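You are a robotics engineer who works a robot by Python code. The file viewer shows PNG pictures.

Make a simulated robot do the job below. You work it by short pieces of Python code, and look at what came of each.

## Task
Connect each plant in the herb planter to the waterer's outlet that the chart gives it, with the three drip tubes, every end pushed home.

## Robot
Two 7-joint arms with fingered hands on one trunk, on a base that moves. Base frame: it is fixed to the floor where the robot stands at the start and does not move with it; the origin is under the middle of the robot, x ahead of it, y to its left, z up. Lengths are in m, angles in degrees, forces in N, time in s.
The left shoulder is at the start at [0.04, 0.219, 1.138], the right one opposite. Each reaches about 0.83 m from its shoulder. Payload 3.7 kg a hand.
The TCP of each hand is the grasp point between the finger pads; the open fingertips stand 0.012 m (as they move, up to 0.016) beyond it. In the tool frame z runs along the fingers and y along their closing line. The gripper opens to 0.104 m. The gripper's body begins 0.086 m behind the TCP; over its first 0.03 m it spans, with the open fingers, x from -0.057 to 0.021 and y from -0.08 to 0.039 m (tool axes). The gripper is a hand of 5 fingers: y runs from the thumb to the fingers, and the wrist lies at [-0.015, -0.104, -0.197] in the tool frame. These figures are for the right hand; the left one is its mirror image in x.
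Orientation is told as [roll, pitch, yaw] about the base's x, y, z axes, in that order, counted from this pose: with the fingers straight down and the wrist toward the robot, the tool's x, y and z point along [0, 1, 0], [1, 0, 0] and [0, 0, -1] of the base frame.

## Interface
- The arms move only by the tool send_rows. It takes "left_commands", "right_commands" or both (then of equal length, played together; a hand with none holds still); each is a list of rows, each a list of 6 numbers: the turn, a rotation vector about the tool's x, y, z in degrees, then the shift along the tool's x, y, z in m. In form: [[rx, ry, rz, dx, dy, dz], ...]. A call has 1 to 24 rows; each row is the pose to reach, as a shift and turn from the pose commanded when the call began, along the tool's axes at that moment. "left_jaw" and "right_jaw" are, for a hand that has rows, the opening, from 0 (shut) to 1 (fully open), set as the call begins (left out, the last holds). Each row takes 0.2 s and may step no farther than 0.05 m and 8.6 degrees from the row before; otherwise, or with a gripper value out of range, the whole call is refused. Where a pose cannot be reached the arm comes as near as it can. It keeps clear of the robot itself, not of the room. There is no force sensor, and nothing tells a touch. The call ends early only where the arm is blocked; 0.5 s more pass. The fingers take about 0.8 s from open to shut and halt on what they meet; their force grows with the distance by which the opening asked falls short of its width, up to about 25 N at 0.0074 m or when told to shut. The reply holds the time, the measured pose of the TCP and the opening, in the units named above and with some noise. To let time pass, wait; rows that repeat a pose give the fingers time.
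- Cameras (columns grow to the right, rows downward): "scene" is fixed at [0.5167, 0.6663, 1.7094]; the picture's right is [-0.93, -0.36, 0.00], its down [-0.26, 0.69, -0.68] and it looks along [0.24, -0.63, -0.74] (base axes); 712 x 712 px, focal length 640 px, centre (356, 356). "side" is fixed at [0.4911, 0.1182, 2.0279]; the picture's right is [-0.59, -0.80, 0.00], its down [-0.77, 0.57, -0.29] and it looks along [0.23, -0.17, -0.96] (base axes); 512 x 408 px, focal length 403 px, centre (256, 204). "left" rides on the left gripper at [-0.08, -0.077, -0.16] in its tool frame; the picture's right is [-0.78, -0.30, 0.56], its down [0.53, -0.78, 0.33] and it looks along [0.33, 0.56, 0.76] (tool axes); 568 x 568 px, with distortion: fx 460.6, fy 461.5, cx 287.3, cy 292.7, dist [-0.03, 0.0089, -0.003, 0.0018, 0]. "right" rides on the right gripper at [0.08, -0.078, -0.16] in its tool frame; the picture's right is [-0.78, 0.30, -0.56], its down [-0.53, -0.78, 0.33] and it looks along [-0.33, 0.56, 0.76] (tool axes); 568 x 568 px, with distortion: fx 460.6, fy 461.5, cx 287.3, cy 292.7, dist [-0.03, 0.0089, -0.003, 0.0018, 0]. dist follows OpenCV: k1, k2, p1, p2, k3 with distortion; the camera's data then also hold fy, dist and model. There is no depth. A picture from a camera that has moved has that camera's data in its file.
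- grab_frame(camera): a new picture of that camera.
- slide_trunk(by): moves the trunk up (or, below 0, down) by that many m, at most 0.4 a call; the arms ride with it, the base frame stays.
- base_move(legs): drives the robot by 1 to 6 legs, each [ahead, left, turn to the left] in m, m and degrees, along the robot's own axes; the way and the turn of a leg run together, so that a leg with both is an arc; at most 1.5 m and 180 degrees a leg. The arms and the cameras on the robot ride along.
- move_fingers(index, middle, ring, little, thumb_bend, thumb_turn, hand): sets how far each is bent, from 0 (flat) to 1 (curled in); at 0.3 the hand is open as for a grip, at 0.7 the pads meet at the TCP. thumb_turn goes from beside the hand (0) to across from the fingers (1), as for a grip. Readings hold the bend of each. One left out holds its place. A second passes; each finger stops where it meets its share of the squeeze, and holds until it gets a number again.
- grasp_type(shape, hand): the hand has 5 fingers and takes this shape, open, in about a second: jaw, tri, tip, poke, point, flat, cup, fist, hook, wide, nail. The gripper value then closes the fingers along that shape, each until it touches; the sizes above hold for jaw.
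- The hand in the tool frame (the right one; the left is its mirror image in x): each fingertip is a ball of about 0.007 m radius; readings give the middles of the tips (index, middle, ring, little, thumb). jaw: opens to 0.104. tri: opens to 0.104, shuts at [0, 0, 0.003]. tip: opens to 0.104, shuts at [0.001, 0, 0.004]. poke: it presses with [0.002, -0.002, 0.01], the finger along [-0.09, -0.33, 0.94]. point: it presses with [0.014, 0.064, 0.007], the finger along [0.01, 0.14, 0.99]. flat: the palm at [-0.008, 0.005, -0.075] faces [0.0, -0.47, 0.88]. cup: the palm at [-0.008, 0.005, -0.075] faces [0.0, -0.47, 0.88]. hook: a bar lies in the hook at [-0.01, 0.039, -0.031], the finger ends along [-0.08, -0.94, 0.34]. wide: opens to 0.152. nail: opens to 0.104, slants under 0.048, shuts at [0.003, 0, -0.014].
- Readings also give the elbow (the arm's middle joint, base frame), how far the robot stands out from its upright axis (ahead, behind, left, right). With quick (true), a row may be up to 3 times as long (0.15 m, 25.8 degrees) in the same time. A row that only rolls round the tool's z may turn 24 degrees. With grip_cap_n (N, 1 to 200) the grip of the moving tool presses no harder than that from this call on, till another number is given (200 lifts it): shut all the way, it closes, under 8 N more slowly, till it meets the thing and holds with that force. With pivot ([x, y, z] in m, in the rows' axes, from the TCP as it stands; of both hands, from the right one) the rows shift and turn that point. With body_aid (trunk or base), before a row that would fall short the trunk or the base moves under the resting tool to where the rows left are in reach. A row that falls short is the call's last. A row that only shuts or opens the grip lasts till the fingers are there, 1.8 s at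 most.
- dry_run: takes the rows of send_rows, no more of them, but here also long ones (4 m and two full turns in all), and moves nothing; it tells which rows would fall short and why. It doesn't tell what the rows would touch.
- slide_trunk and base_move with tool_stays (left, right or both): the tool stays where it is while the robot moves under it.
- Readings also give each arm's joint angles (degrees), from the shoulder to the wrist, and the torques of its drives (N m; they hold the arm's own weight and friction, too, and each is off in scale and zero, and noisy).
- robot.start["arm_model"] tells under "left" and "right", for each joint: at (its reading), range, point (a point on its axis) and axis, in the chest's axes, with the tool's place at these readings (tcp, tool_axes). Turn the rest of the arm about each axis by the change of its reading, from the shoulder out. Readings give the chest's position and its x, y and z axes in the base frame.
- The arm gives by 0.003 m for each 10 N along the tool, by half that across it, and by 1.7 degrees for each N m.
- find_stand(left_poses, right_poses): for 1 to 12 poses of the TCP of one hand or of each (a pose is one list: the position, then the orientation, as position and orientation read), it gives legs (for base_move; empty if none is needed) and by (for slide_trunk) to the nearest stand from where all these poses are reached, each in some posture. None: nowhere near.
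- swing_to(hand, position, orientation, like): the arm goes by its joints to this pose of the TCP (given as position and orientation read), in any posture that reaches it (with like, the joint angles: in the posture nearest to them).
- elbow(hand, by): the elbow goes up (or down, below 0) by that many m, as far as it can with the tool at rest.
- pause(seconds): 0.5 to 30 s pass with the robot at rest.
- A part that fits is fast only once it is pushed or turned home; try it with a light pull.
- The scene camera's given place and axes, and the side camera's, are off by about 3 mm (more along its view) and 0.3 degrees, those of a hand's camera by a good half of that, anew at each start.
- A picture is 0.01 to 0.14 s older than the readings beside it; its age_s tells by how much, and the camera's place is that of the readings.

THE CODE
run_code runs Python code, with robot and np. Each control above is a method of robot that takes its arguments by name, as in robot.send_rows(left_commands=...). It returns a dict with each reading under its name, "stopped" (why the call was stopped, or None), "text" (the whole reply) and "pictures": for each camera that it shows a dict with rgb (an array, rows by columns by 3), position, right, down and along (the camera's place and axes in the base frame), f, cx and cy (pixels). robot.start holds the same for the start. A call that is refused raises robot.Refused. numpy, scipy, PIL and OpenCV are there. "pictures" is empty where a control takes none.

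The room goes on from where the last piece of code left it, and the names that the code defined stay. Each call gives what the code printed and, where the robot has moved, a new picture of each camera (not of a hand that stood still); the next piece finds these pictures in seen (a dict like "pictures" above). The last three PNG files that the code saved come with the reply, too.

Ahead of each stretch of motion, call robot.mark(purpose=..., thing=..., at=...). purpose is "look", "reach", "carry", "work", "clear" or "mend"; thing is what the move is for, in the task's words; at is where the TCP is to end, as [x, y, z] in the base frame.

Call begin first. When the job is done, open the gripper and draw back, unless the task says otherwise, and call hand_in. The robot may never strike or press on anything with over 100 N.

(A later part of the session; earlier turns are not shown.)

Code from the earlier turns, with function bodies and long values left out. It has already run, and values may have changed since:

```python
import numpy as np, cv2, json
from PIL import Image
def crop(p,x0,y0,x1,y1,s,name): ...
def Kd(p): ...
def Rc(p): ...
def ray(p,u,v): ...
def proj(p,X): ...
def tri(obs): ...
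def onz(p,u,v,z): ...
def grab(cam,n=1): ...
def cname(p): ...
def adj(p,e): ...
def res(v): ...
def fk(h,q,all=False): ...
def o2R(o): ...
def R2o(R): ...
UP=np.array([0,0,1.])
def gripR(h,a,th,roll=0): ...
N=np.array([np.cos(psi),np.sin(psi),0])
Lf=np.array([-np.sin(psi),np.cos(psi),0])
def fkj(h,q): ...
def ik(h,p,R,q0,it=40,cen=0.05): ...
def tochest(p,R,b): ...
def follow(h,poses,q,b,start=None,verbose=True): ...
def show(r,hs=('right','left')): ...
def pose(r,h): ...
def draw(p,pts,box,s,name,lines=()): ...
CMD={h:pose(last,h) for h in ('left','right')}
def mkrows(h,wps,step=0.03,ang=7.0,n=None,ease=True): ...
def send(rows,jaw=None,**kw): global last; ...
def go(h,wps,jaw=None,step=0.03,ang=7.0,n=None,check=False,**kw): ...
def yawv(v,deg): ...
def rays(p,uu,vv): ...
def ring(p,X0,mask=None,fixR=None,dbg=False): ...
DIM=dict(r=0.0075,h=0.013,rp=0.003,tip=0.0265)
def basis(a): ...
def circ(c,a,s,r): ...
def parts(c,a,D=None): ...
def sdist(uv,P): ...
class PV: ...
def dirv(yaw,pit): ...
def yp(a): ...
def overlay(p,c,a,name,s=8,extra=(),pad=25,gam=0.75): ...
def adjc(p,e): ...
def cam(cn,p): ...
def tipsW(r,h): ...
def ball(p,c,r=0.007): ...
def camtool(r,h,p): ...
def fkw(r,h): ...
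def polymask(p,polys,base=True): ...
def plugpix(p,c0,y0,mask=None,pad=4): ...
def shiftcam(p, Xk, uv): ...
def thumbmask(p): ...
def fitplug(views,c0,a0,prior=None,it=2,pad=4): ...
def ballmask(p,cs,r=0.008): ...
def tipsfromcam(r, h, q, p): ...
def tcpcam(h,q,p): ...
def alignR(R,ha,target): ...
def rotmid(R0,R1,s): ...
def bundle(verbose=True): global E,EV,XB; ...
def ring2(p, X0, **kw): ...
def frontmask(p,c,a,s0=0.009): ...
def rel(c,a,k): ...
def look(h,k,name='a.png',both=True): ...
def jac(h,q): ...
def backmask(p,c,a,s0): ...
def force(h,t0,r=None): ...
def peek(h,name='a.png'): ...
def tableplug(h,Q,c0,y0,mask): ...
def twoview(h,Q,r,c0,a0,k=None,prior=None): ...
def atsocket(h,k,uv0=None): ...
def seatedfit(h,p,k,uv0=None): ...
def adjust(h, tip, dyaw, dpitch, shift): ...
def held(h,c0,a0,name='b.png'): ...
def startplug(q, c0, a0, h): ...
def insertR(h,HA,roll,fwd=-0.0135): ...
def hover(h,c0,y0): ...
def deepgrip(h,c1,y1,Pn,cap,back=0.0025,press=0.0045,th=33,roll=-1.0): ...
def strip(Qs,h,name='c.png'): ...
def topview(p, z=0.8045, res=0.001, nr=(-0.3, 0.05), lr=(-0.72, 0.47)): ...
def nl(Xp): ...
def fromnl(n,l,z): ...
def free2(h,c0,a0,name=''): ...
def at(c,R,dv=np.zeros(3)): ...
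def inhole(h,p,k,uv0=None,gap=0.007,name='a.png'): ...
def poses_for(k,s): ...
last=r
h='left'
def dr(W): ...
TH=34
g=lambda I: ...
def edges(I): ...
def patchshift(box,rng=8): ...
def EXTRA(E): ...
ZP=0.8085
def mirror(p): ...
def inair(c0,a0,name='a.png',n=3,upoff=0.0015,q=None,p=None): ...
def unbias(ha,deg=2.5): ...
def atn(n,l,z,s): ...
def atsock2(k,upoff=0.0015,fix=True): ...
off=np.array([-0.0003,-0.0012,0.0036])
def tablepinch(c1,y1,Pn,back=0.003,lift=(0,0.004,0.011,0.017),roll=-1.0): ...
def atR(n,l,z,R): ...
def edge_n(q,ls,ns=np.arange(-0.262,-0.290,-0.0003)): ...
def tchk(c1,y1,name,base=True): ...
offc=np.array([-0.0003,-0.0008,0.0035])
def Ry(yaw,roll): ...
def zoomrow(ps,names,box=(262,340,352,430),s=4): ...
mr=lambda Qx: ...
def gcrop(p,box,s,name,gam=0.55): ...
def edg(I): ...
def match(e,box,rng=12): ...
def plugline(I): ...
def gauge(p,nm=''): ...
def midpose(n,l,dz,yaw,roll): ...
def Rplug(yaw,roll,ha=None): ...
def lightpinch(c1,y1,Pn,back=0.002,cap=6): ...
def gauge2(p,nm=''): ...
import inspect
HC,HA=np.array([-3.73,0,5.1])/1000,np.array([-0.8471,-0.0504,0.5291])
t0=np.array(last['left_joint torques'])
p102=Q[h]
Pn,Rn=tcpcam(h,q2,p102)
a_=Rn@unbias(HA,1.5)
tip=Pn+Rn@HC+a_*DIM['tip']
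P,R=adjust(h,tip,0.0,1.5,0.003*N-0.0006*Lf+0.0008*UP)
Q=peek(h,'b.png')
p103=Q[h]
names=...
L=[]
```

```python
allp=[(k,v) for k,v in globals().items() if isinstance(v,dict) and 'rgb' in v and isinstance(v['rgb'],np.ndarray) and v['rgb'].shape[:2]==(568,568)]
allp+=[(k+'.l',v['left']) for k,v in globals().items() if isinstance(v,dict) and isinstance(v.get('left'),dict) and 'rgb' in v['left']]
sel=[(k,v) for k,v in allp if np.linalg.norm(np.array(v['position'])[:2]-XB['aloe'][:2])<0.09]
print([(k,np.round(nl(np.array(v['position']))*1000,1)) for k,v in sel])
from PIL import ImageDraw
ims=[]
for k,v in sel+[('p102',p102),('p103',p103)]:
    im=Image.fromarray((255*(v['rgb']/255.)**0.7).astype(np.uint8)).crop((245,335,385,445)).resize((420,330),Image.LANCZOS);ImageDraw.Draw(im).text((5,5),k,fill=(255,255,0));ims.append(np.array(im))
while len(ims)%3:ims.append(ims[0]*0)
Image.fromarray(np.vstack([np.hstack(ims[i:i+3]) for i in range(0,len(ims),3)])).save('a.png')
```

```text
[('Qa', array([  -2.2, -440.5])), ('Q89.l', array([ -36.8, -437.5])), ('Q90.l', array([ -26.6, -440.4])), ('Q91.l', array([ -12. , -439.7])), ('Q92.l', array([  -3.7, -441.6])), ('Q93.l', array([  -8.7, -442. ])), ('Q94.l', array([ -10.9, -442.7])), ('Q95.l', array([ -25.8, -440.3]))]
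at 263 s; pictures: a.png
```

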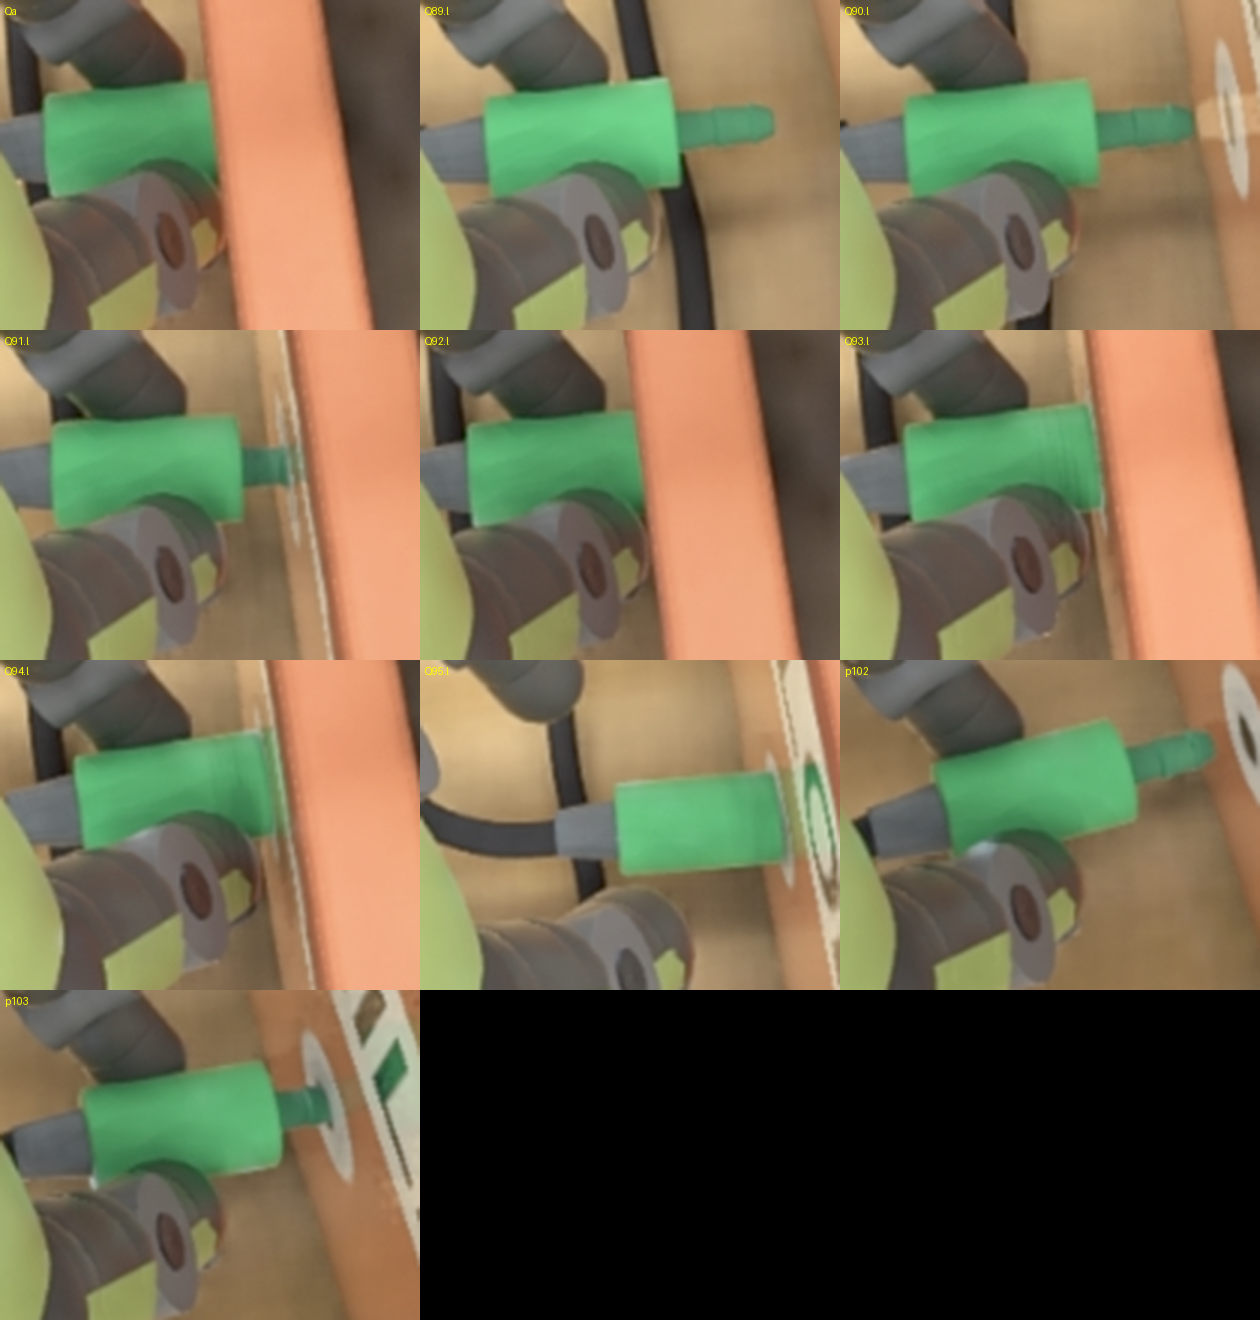

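```python
P,R=CMD[h]
r=go(h,[(P+0.0015*N-0.0028*Lf-0.0006*UP,R),(P+0.0095*N-0.0038*Lf-0.0010*UP,R)],n=5,step=0.003);force(h,t0)
Q=peek(h,'b.png');p104=Q[h]
c,a=inhole(h,p104,'chilli',gap=0.001)
```

```text
left n 5 t 264.6 stopped None pos [ 0.8031 -0.1489  0.8466] dev mm [-5.3  5.9 -0.9] deg [0.03 0.42 0.34] w 0.0092
   q [82.4, 39.2, -100.5, 60.1, 53.9, -61.9, 136.3] tq [19.92, -3.82, 6.43, 0.86, -0.89, 2.55, 0.12] tips [-0.0003, 0.0118, 0.0034] [0.0034, -0.0116, 0.0011] chest [0.1222, -0.54, 1.1448]
force n,l,up [10.6 -3.1 -0.4]
plug [ 0.8059 -0.1499  0.8471] yaw -5.8 pitch 0.3 sd [0.07 0.09 0.38 0.32 0.93] tip [ 0.8323 -0.1526  0.8473]
tip-hole (n,left,up) mm [12.57  0.06  0.07] centre [-13.93  -0.17  -0.07] yaw,pitch [0.5 0.3]
gap mm 0.9 tcp [-17.5  -0.4   1.7]
tips rel hole [-16.1  10.6  -3.4] [-19.2 -12.5   1.4]
at 265 s; pictures: scene, left, side, b.png, a.png
```

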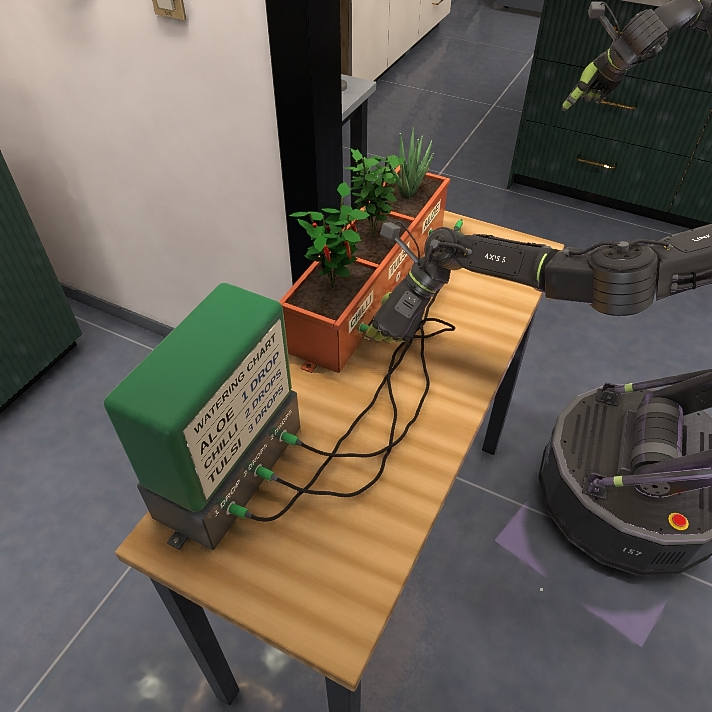

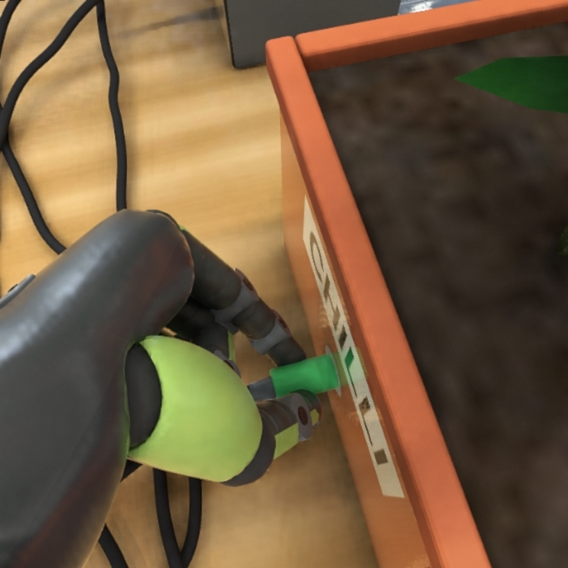

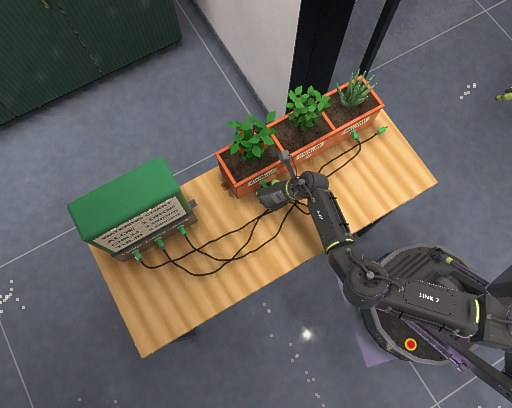

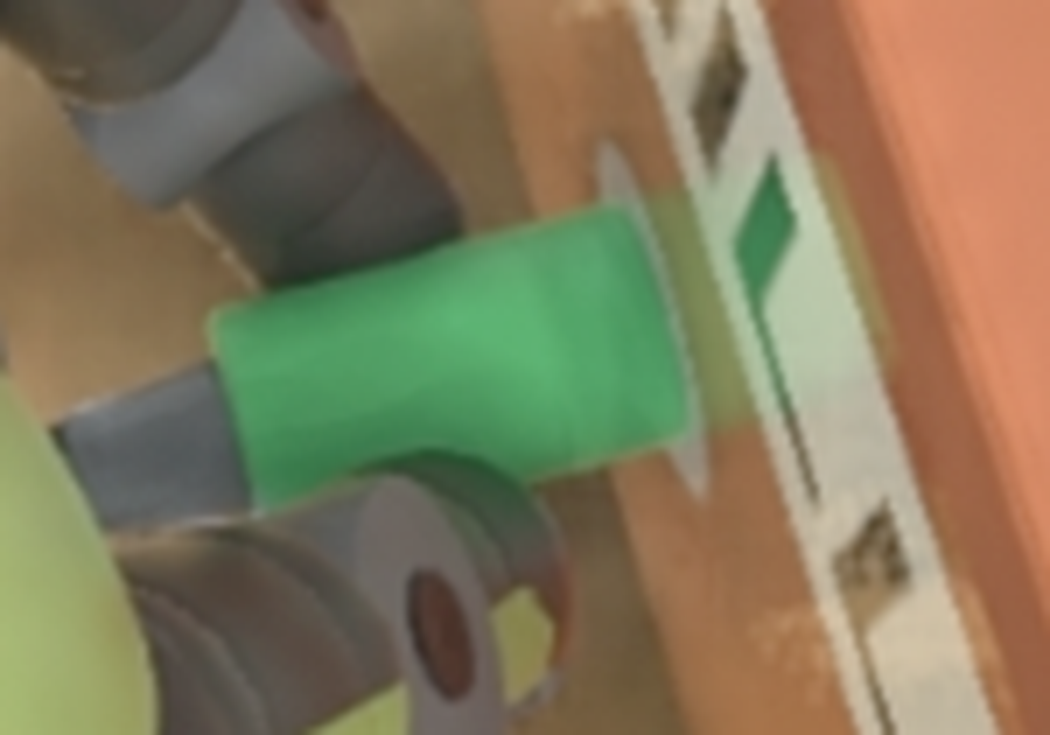

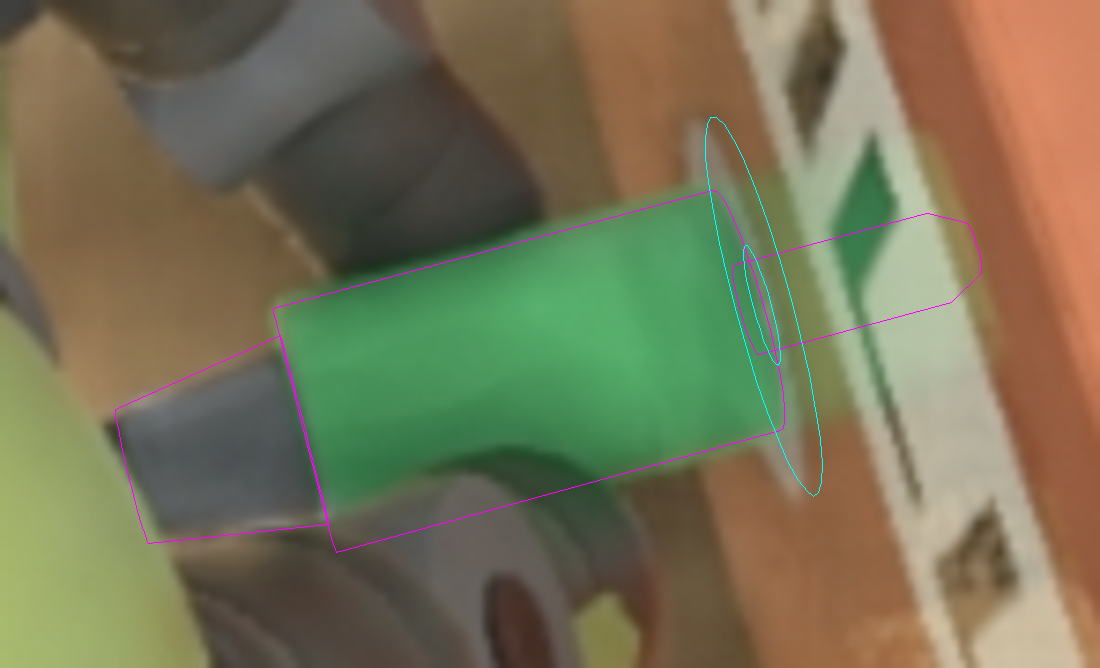

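```python
P,R=CMD[h]
r=go(h,[(P+0.003*N-0.0005*Lf+0.001*UP,R)],n=2);force(h,t0)
Q=peek(h,None or 'c.png');p105=Q[h]
P,R=CMD[h]
r=go(h,[(P-0.0135*N+0.005*Lf+0.0*UP,R)],n=4);force(h,t0)
Q=peek(h,'b.png');p106=Q[h]
c,a=inhole(h,p106,'chilli',gap=0.0)
```

```text
left n 2 t 265.3 stopped None pos [ 0.8034 -0.1487  0.8469] dev mm [-7.9  6.9 -1.6] deg [0.24 0.6  0.39] w 0.0092
   q [82.4, 39.0, -100.4, 59.6, 54.1, -62.0, 135.9] tq [21.37, -4.19, 7.66, 0.15, -1.25, 3.3, 0.26] tips [-0.0003, 0.0118, 0.0034] [0.0034, -0.0116, 0.0011] chest [0.1216, -0.54, 1.1447]
force n,l,up [15.4 -2.3 -0.2]
left n 4 t 266.3 stopped None pos [ 0.8006 -0.1503  0.847 ] dev mm [ 2.2 -1.2 -1.5] deg [-0.19  0.04 -0.28] w 0.0092
   q [82.5, 41.3, -100.2, 63.4, 52.8, -61.8, 137.3] tq [18.34, 2.17, 4.59, -0.57, -0.54, -0.52, -0.07] tips [-0.001, 0.0107, 0.0035] [-0.0004, -0.0117, 0.002] chest [0.1263, -0.541, 1.1453]
force n,l,up [-6.8 -0.4  5.2]
plug [ 0.8061 -0.1517  0.8472] yaw -5.5 pitch 0.8 sd [0.07 0.09 0.38 0.31 0.9 ] tip [ 0.8324 -0.1542  0.8476]
tip-hole (n,left,up) mm [12.9  -1.54  0.41] centre [-13.6   -1.92   0.02] yaw,pitch [0.8 0.8]
gap mm 0.6 tcp [-20.   -2.    1.5]
tips rel hole [-17.7   8.1  -3.1] [-18.1 -13.7   2.5]
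at 266 s; pictures: scene, side, c.png, b.png, a.png
```

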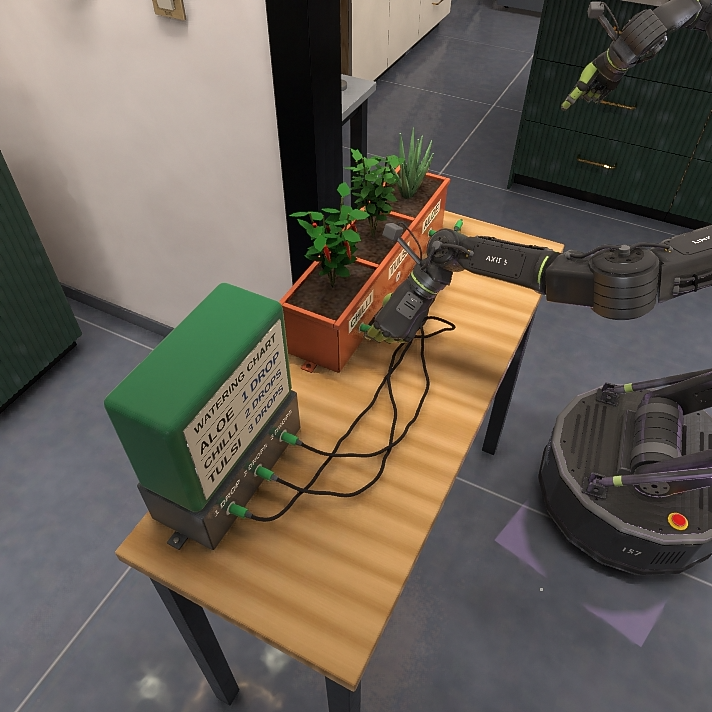

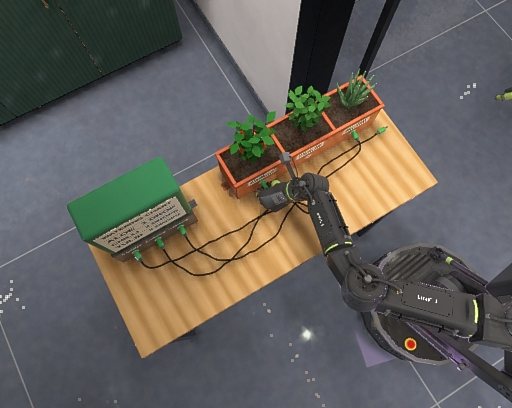

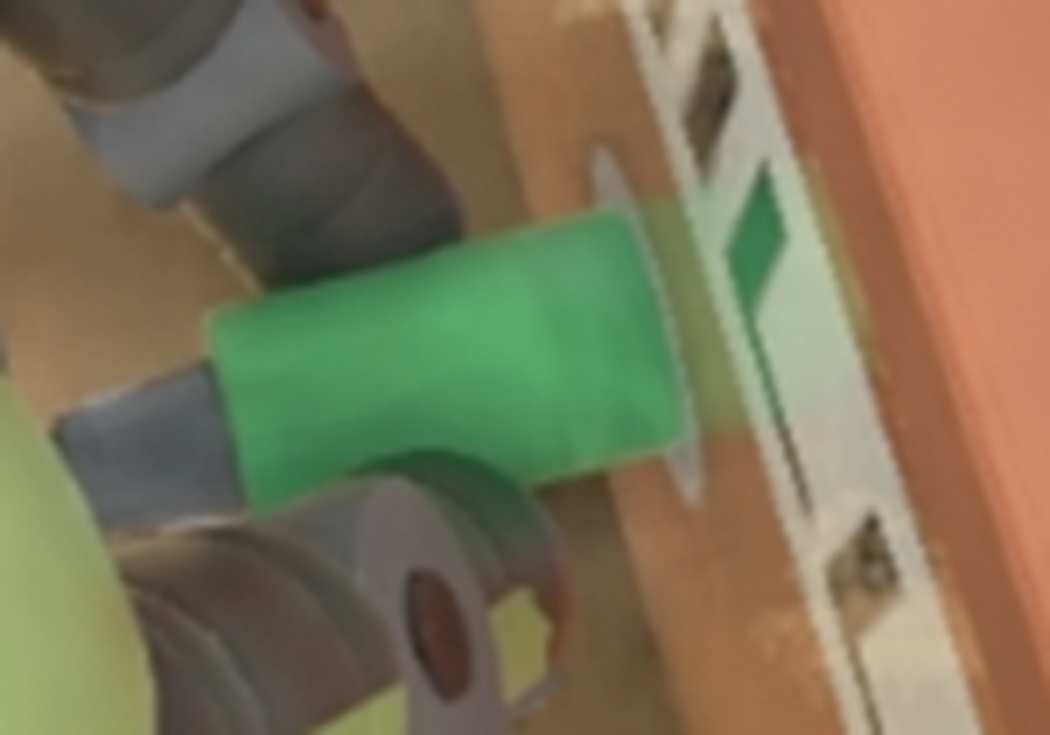

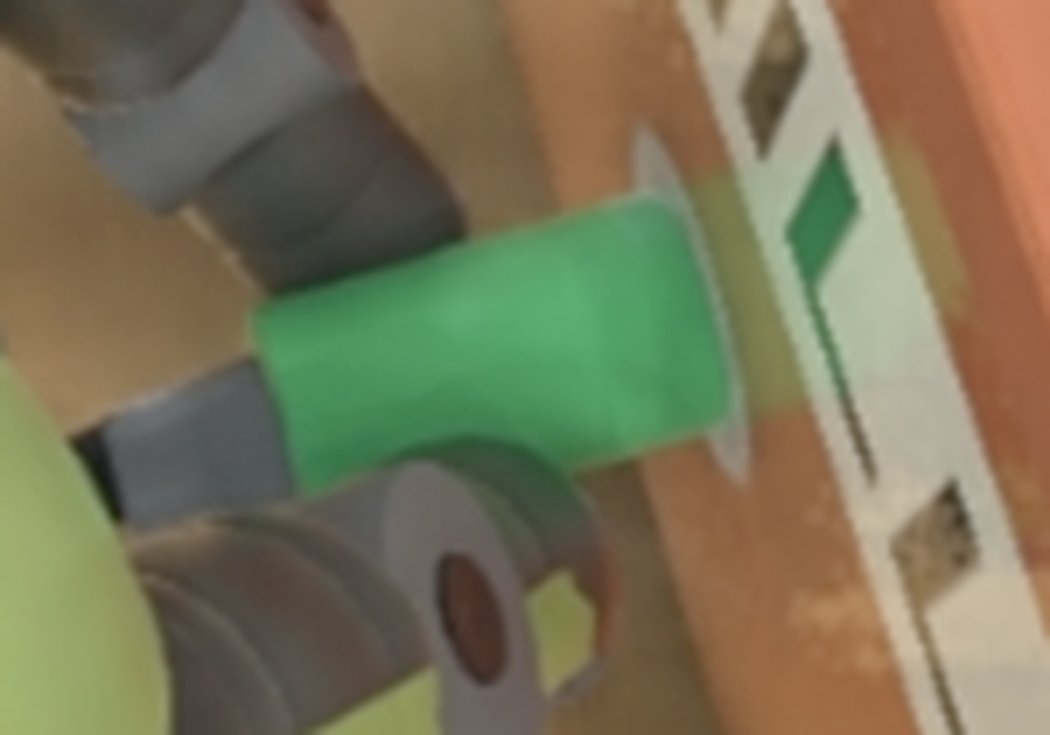

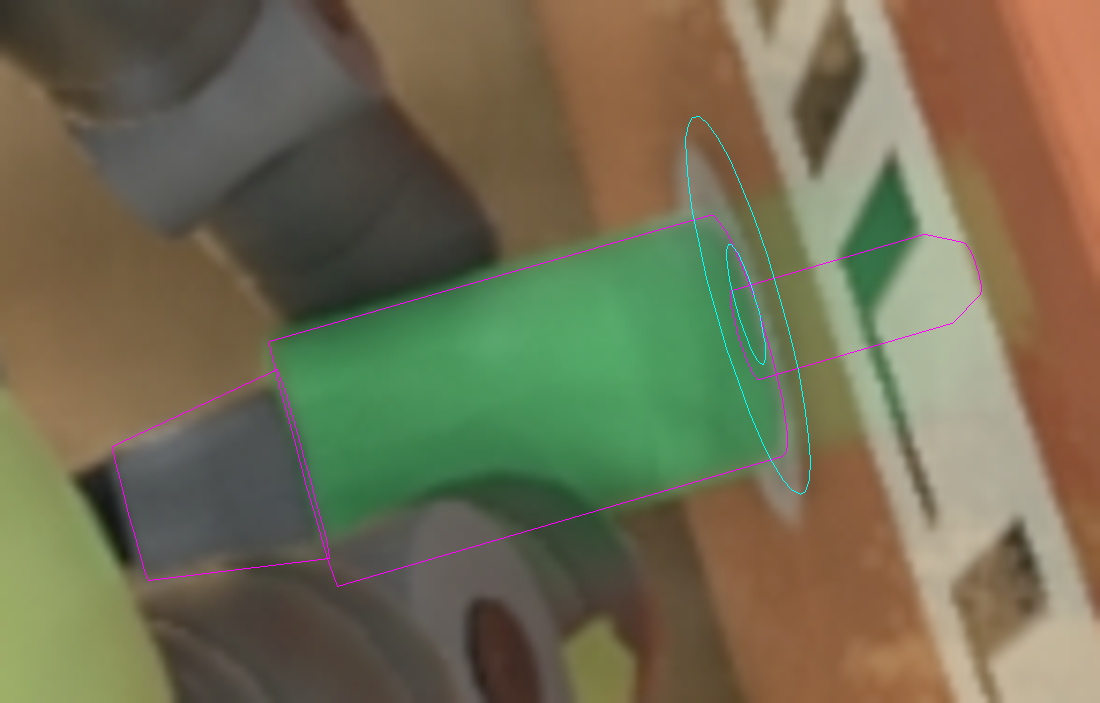

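```python
S={k:grab(k,6) for k in ['scene','side']}
qs,qd=cam('scene',S['scene']),cam('side',S['side'])
c0=fromnl(-0.031,-0.51,ZP)
cA,aA=fitplug([(qs,None,1),(qd,None,1)],c0,dirv(-93,0),prior=lambda c,a:np.r_[(c[2]-ZP)/0.0001,yp(a)[1]/0.2],it=3)
yA=yp(aA)[0];print(nl(cA),yA)
ims=[np.array(overlay(x,cA,aA,None,extra=[np.array([fromnl(0,-0.44,0.8015),fromnl(0,-0.487,0.8015),fromnl(0.04,-0.487,0.8015),fromnl(0,-0.487,0.8015),fromnl(0,-0.487,0.9)]) if False else circ(XB['aloe'],N,0,0.011)],pad=14,s=12).resize((640,640))) for x in (qs,qd)]
Image.fromarray(np.hstack(ims)).save('a.png')
def idxpose(c,yaw_plug,yaw_hand,side,back,dz,it=np.array([-0.003,0.036,0.008]),roll=-1):
    R=gripR(h,dirv(yaw_hand,0),TH,roll);X=c-back*dirv(yaw_plug,0)+side*dirv(yaw_plug+90,0)+dz*UP
    return X-R@it,R
P0,R0=CMD[h]
Ph,Rh=idxpose(cA,yA,-76,0.018,-0.002,0.028)
Rm=lambda y,ro:gripR(h,dirv(y,0),TH,ro)
W=[(P0+0.004*N,R0),(P0-0.003*N+0.035*UP,R0),(fromnl(-0.075,-0.16,0.905),Rm(-22,-8)),(fromnl(-0.085,-0.40,0.895),Rm(-62,-2)),(Ph+0.02*UP-0.008*N+0.006*Lf,Rh),(Ph,Rh)]
print(nl(Ph),Ph)
Wd=[idxpose(cA,yA,-76,0.018,-0.002,0.001),midpose(-0.12,-0.505,0.001,-95,-1),midpose(-0.20,-0.485,0.001,-105,-1),midpose(-0.271,-0.455,0.001,-105,-1)]
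for yy in (-115,-130,-140):
    print(yy);dr(W+Wd+[midpose(-0.271,-0.45,0,yy,6.5),midpose(-0.271,-0.45,0.022,yy,6.5),midpose(-0.25,-0.42,0.035,-95,-1),midpose(-0.2,-0.36,0.04,-50,-7),midpose(-0.13,-0.29,0.045,-15,-11),midpose(-0.02,-0.23,0.039,-6,-12)])
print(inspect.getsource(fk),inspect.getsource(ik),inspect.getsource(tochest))
```

```text
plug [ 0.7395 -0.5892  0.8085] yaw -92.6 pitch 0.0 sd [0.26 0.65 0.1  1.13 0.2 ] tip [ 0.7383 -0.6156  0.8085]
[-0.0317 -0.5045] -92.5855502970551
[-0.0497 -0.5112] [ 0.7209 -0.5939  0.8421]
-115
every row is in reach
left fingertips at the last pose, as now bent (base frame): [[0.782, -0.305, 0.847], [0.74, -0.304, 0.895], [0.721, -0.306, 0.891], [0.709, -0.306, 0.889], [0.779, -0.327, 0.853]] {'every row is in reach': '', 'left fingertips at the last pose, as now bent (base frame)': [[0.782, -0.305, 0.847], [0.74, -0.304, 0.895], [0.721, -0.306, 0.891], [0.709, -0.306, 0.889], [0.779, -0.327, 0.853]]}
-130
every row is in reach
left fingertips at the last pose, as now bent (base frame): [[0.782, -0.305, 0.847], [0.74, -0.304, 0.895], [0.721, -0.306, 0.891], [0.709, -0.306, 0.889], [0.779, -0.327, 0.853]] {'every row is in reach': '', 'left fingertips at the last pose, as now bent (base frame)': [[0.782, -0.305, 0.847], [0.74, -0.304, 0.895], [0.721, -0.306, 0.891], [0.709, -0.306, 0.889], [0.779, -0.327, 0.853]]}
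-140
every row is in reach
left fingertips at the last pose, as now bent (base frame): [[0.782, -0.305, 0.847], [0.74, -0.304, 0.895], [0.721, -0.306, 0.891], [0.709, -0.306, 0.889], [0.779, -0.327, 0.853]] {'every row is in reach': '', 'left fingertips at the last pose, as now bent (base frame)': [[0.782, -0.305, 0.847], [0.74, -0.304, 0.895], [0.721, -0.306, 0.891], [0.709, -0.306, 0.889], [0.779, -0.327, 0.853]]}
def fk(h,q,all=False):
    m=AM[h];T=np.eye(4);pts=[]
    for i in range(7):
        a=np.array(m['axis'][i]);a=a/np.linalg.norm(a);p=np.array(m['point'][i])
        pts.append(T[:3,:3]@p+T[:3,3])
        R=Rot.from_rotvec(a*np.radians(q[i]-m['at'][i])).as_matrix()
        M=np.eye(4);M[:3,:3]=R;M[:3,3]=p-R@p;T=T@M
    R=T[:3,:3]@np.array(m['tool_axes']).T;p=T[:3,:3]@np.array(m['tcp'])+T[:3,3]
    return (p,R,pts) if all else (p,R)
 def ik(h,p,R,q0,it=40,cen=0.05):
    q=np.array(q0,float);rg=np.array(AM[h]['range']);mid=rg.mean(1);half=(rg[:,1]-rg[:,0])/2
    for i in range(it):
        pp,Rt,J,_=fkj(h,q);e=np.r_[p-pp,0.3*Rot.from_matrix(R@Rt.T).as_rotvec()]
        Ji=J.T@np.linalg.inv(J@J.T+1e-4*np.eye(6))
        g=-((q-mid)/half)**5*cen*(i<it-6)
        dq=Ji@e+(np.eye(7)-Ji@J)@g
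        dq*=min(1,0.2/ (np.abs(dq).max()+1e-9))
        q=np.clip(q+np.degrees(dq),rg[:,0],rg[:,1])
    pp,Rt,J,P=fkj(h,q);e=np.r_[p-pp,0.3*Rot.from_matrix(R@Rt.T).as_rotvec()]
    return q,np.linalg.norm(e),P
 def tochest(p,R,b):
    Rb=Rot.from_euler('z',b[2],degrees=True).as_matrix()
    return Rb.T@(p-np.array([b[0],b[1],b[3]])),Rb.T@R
at 266 s; pictures: scene, side, a.png
```

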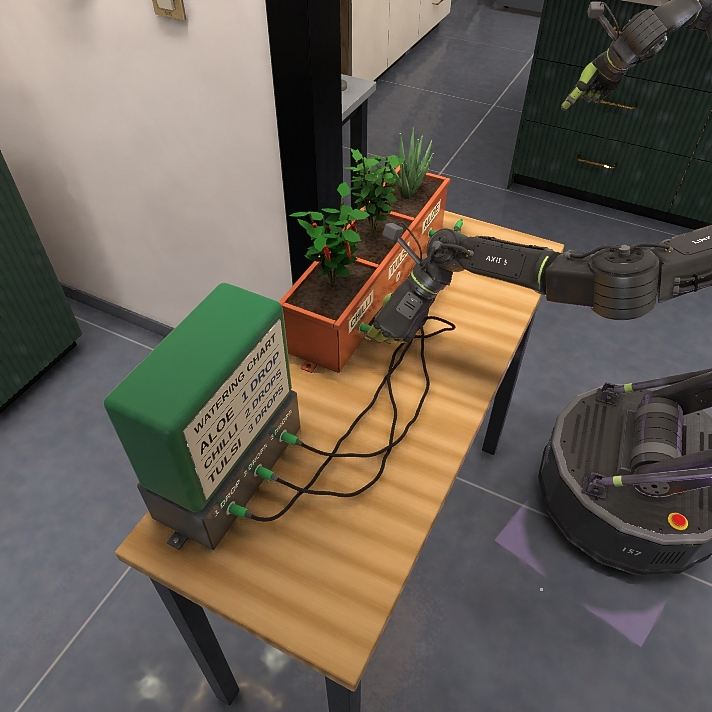

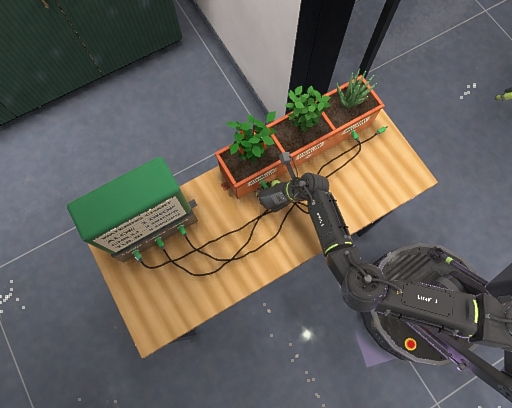

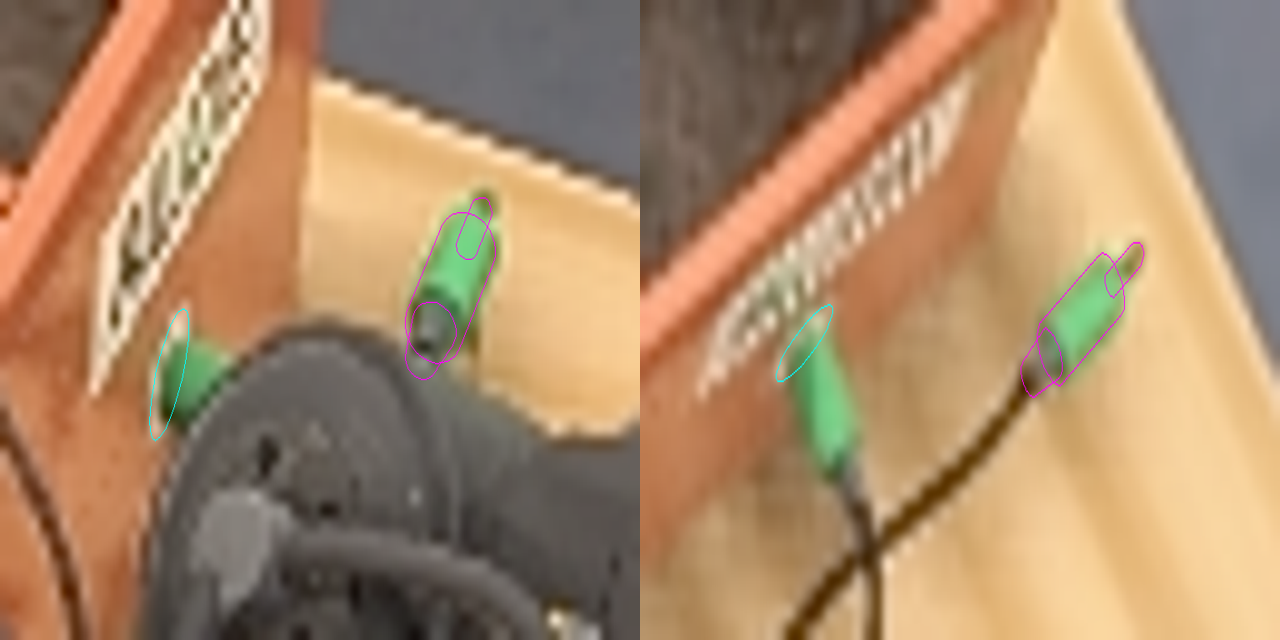

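```python
cA=fromnl(-0.0317,-0.506,ZP)
it65=np.array([-0.003,0.041,0.008])
Ph,Rh=idxpose(cA,yA,-72,0.012,-0.003,0.030,it=it65)
P0,R0=CMD[h]
robot.mark(purpose='clear',thing='tube end seated in the chilli inlet',at=[float(x) for x in (P0-0.005*N+0.04*UP)])
rows=np.array([np.r_[0,0,0,R0.T@v] for v in (0.003*N-0.001*Lf-0.001*UP,0.003*N-0.001*Lf-0.001*UP,0.002*N-0.001*Lf+0.002*UP,-0.001*N-0.002*Lf+0.016*UP,-0.008*N-0.006*Lf+0.036*UP)])
r=send({h:rows},{h:0.65})
Qc=peek(h,'c.png')
robot.mark(purpose='reach',thing='drip tube end for the tulsi',at=[float(x) for x in Ph])
W=[(fromnl(-0.065,-0.16,0.905),Rm(-20,-8)),(fromnl(-0.085,-0.40,0.897),Rm(-58,-2)),(Ph+0.022*UP-0.008*N+0.008*Lf,Rh),(Ph,Rh)]
rows=mkrows(h,W,0.035,7);print(len(rows),robot.dry_run(left_commands=rows.tolist())['text'][:40])
r=send({h:rows})
Qh,c1,y1,Pn=hover(h,cA,yA);print(nl(c1),nl(Pn))
Image.fromarray(Qh[h]['rgb']).resize((1136,1136),Image.LANCZOS).save('b.png')
```

```text
left n 5 t 267.8 stopped None pos [ 0.788  -0.1543  0.8881] dev mm [-1.8 -0.1  3.6] deg [-0.1  -0.06 -0.16] w 0.068
   q [86.4, 44.2, -99.8, 69.8, 53.6, -66.9, 137.5] tq [16.58, -0.56, 5.14, -0.77, -0.56, 0.25, -0.04] tips [-0.0002, 0.0415, 0.0035] [-0.0003, -0.0417, 0.0025] chest [0.1231, -0.5413, 1.1482]
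17 every row is in reach
left fingertips at
left n 17 t 271.7 stopped None pos [ 0.71   -0.5997  0.8432] dev mm [-0.1  0.6 -1. ] deg [-0.06  0.19  0.2 ] w 0.0678
   q [81.6, 14.6, -105.7, 84.4, 33.6, -50.3, 127.4] tq [16.82, -1.18, 5.93, -0.24, -0.72, 0.27, -0.08] tips [-0.0002, 0.0415, 0.0035] [-0.0003, -0.0417, 0.0025] chest [0.1246, -0.5416, 1.1475]
[ 0.7413 -0.5892  0.8085] -92.21524926137299 [ 0.7104 -0.6002  0.8459]
[-0.0299 -0.5043] [-0.0594 -0.5186]
at 272 s; pictures: scene, left, side, c.png, a.png, b.png
```

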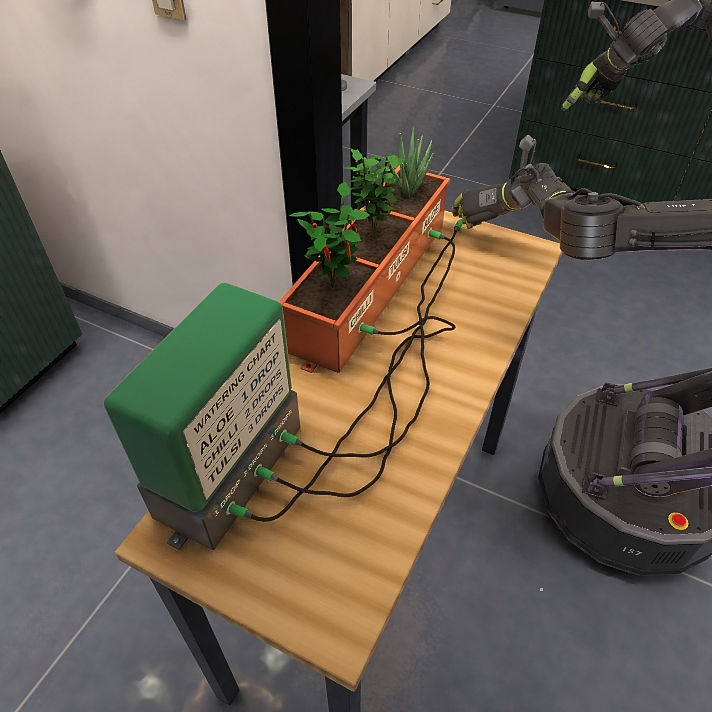

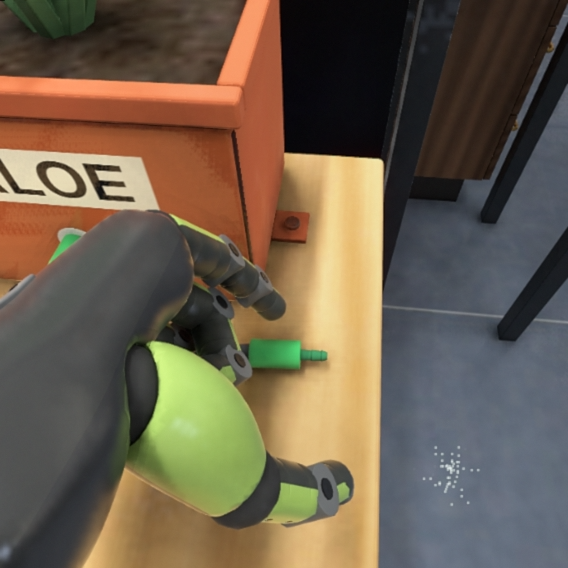

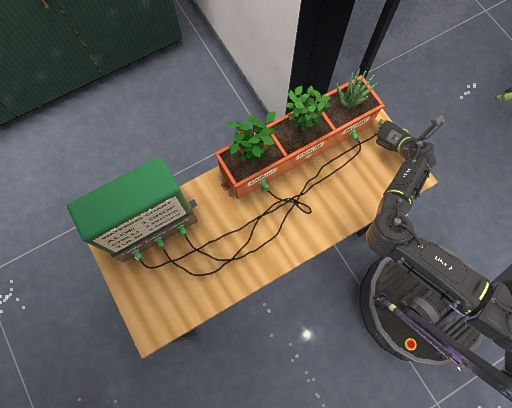

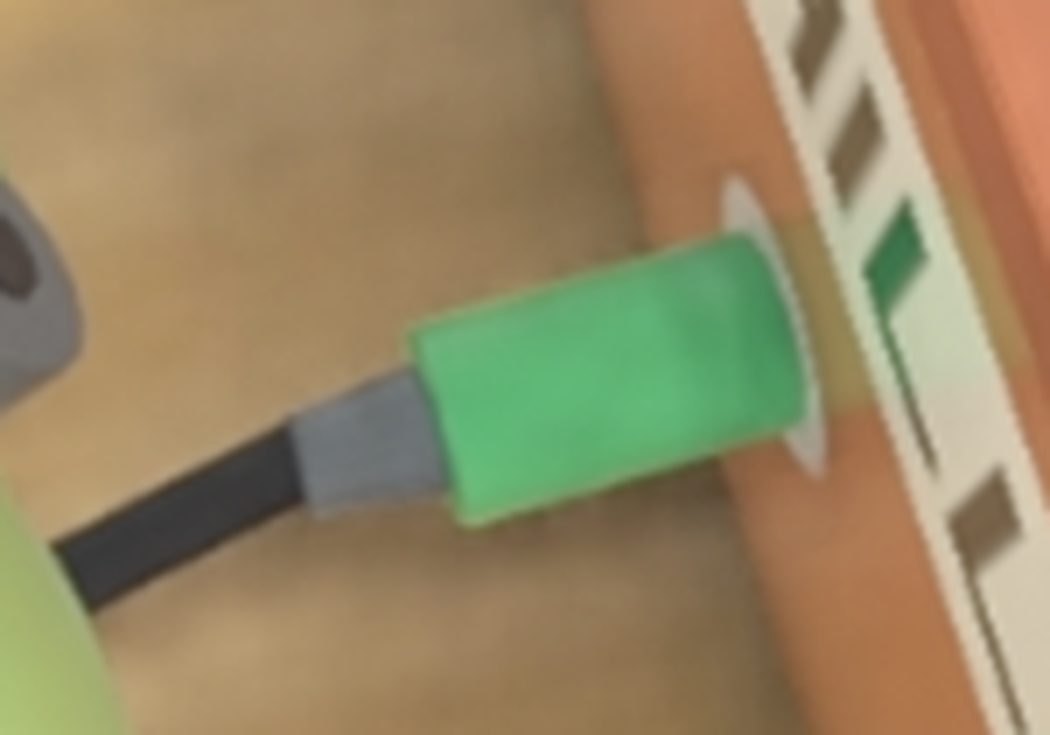

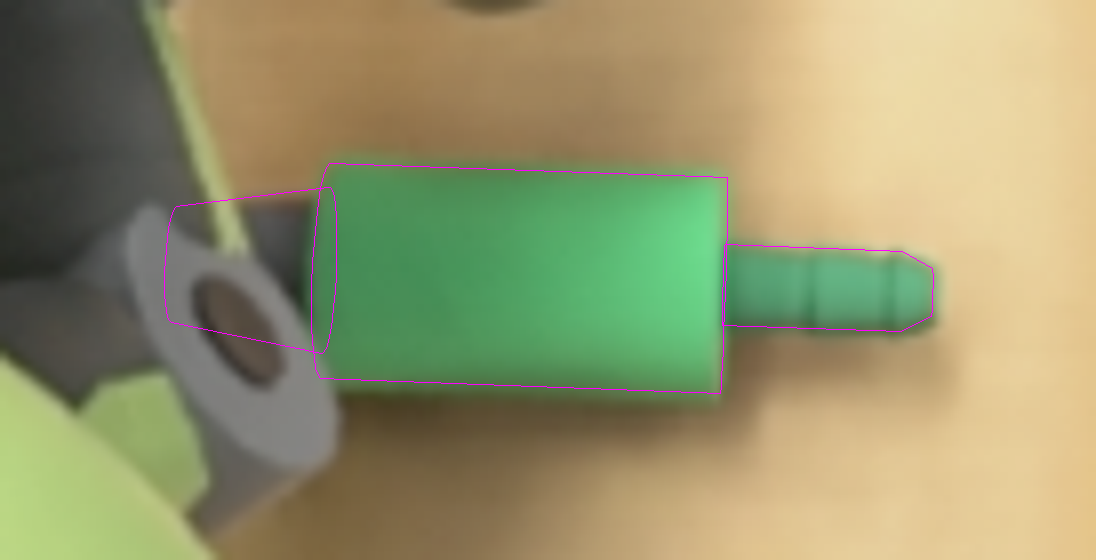

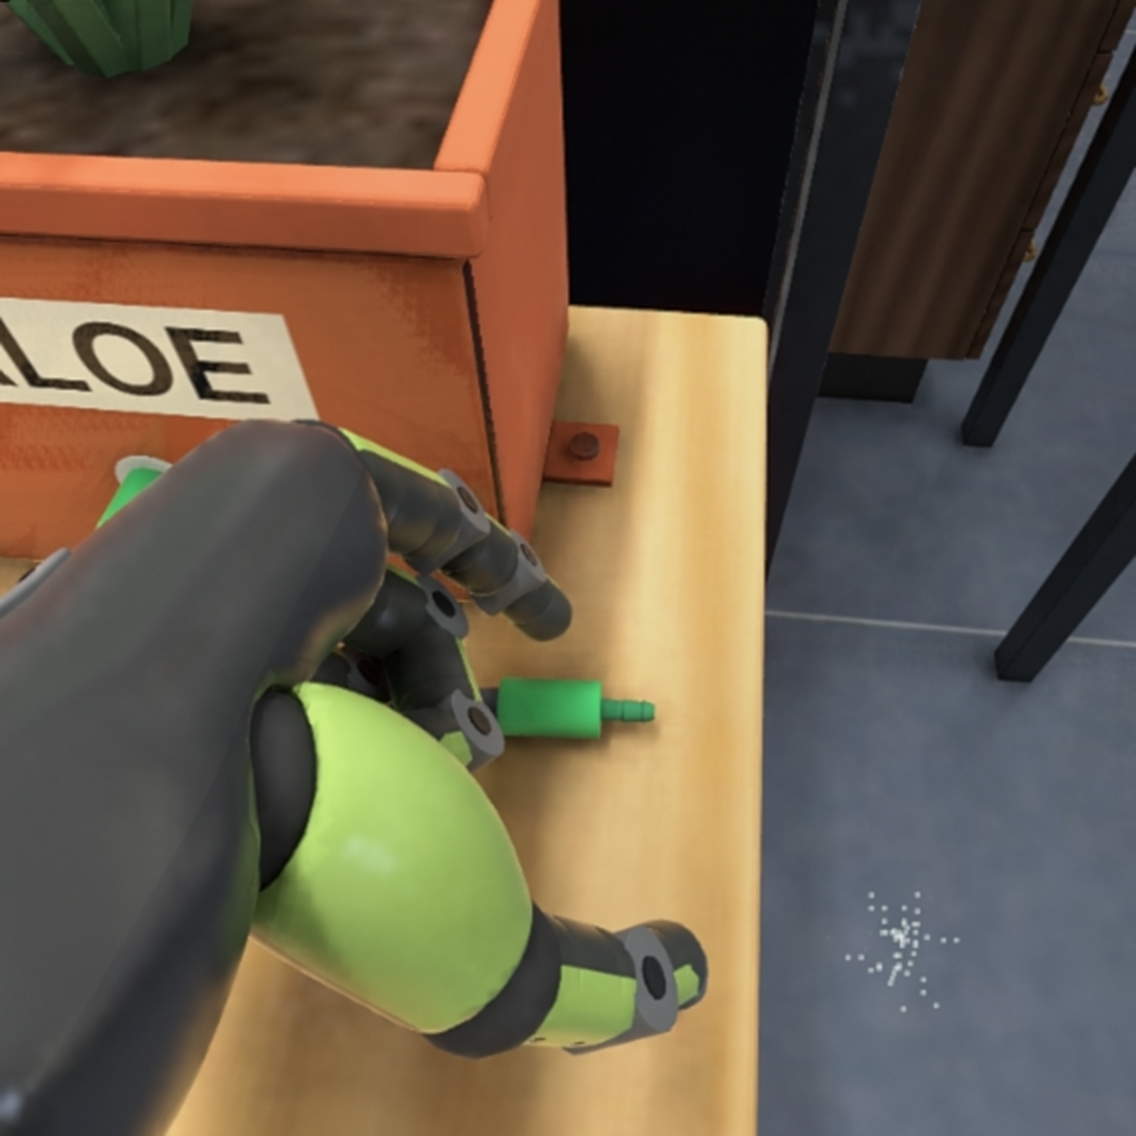

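```python
S={k:grab(k,6) for k in ['scene','side']}
qs,qd=cam('scene',S['scene']),cam('side',S['side'])
q=cam(h,Qh[h]);T=tipsfromcam(last,h,q,Qh[h]);print([ (np.round(nl(t)*1000,1),round(t[2],4)) for t in T])
print('corner', nl(onz(q,267/1.0-5,297,0.8015)) if False else '')
ims=[]
for x in (qs,qd):
    u=proj(x,[T[0]])[0];x0,y0=int(u[0])-28,int(u[1])-32;s=11
    im=Image.fromarray((255*(x['rgb']/255.)**0.7).astype(np.uint8)).crop((x0,y0,x0+56,y0+56)).resize((56*s,56*s),Image.LANCZOS);d=ImageDraw.Draw(im)
    def ln(Ps,col):
        uv=(proj(x,Ps)-[x0,y0])*s;d.line([tuple(v) for v in uv],fill=col,width=1)
    ln([fromnl(0,-0.487,0.8015),fromnl(0,-0.487,0.92)],(0,255,255))
    for z in (0.87,0.89):
        for n_ in (0,-0.01):ln([fromnl(n_,-0.47,z),fromnl(n_,-0.50,z)],(255,255,0) if z==0.87 else (255,0,255))
    for t in T:
        uv=(proj(x,[t])[0]-[x0,y0])*s;d.ellipse([uv[0]-4,uv[1]-4,uv[0]+4,uv[1]+4],outline=(255,0,0))
    ims.append(np.array(im))
Image.fromarray(np.hstack(ims)).save('a.png')
# joints of the index as seen by the hand camera: rays, cut with the finger's plane x=const in the tool frame
Pn,Rn=tcpcam(h,q,Qh[h])
for nm,uv in dict(pip=(232,246),dip=(263,279),mcp=(180,218)).items():
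    o,rr=ray(q,*uv)
    for xt in (-0.012,-0.008):
        s_=(xt-(o-Pn)@Rn[:,0])/(rr@Rn[:,0]);X=o+s_*rr;print(nm,xt,(Rn.T@(X-Pn)*1000).round(1),(nl(X)*1000).round(1),X[2].round(4))
```

```text
[(array([ -20.7, -503.4]), np.float64(0.8423)), (array([ -77.1, -489. ]), np.float64(0.881)), (array([ -86.5, -473.9]), np.float64(0.8784)), (array([ -93.8, -462.7]), np.float64(0.8773)), (array([ -96.7, -537.4]), np.float64(0.8447))]
corner 
pip -0.012 [-12.   46.6 -38. ] [ -20.9 -488.9] 0.8832
pip -0.008 [ -8.   53.7 -30.9] [ -14.3 -486.6] 0.875
dip -0.012 [-12.   36.9 -21.5] [ -26.2 -501.3] 0.8697
dip -0.008 [ -8.   43.5 -13.5] [ -19.9 -499.7] 0.8607
mcp -0.012 [-12.   43.8 -67. ] [ -29.7 -475.1] 0.9074
mcp -0.008 [ -8.   50.7 -61.6] [ -23.7 -472. ] 0.9006
at 272 s; pictures: a.png
```

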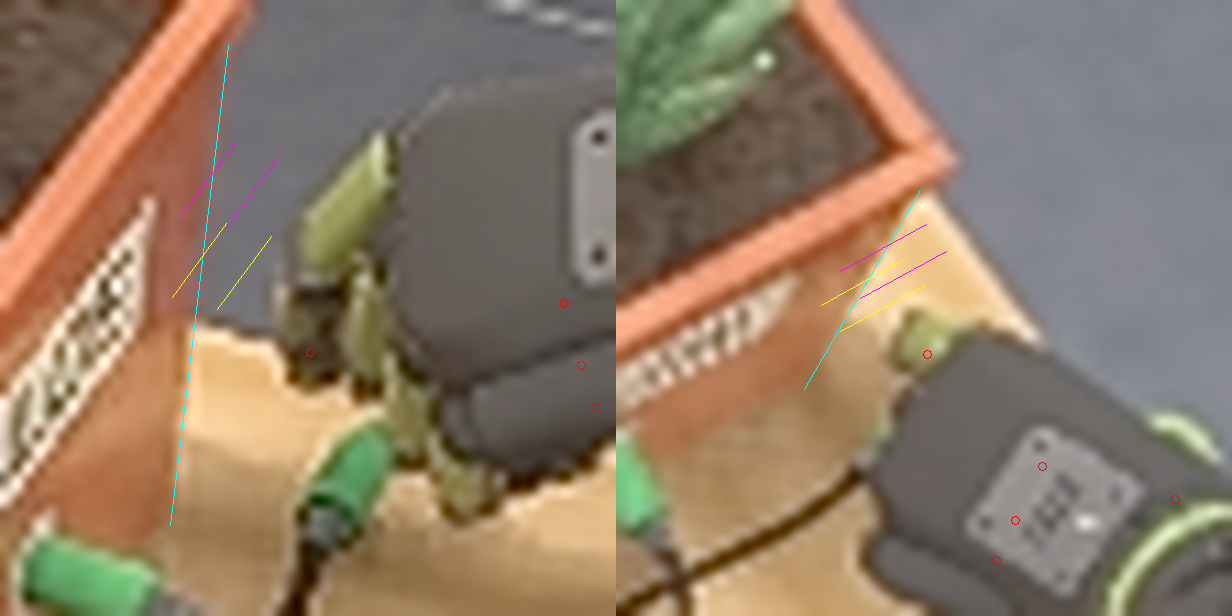

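```python
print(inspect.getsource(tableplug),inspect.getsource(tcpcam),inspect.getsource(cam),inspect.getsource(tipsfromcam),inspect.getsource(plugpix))
print(tcpcam(h,cam(h,Qh[h]),Qh[h])[0],pose(last,h)[0],CMD[h][0],off,offc)
```

```text
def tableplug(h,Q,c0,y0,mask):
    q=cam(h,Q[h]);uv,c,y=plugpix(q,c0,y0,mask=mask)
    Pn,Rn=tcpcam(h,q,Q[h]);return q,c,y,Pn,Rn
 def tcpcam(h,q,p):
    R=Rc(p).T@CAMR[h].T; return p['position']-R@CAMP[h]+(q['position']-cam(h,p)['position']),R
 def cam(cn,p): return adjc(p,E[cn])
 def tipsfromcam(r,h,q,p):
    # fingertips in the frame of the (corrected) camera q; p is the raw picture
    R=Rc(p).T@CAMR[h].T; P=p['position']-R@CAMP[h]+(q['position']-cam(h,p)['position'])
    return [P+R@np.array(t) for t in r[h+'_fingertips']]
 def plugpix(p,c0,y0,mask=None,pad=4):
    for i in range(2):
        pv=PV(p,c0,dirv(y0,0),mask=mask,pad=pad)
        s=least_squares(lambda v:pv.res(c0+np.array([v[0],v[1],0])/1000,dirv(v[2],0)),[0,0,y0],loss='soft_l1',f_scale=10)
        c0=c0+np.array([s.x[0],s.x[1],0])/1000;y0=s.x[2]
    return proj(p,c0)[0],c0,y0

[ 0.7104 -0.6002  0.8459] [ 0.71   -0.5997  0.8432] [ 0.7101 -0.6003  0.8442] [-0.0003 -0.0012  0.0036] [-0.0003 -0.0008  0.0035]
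at 272 s; pictures: none, as the robot has not moved
```

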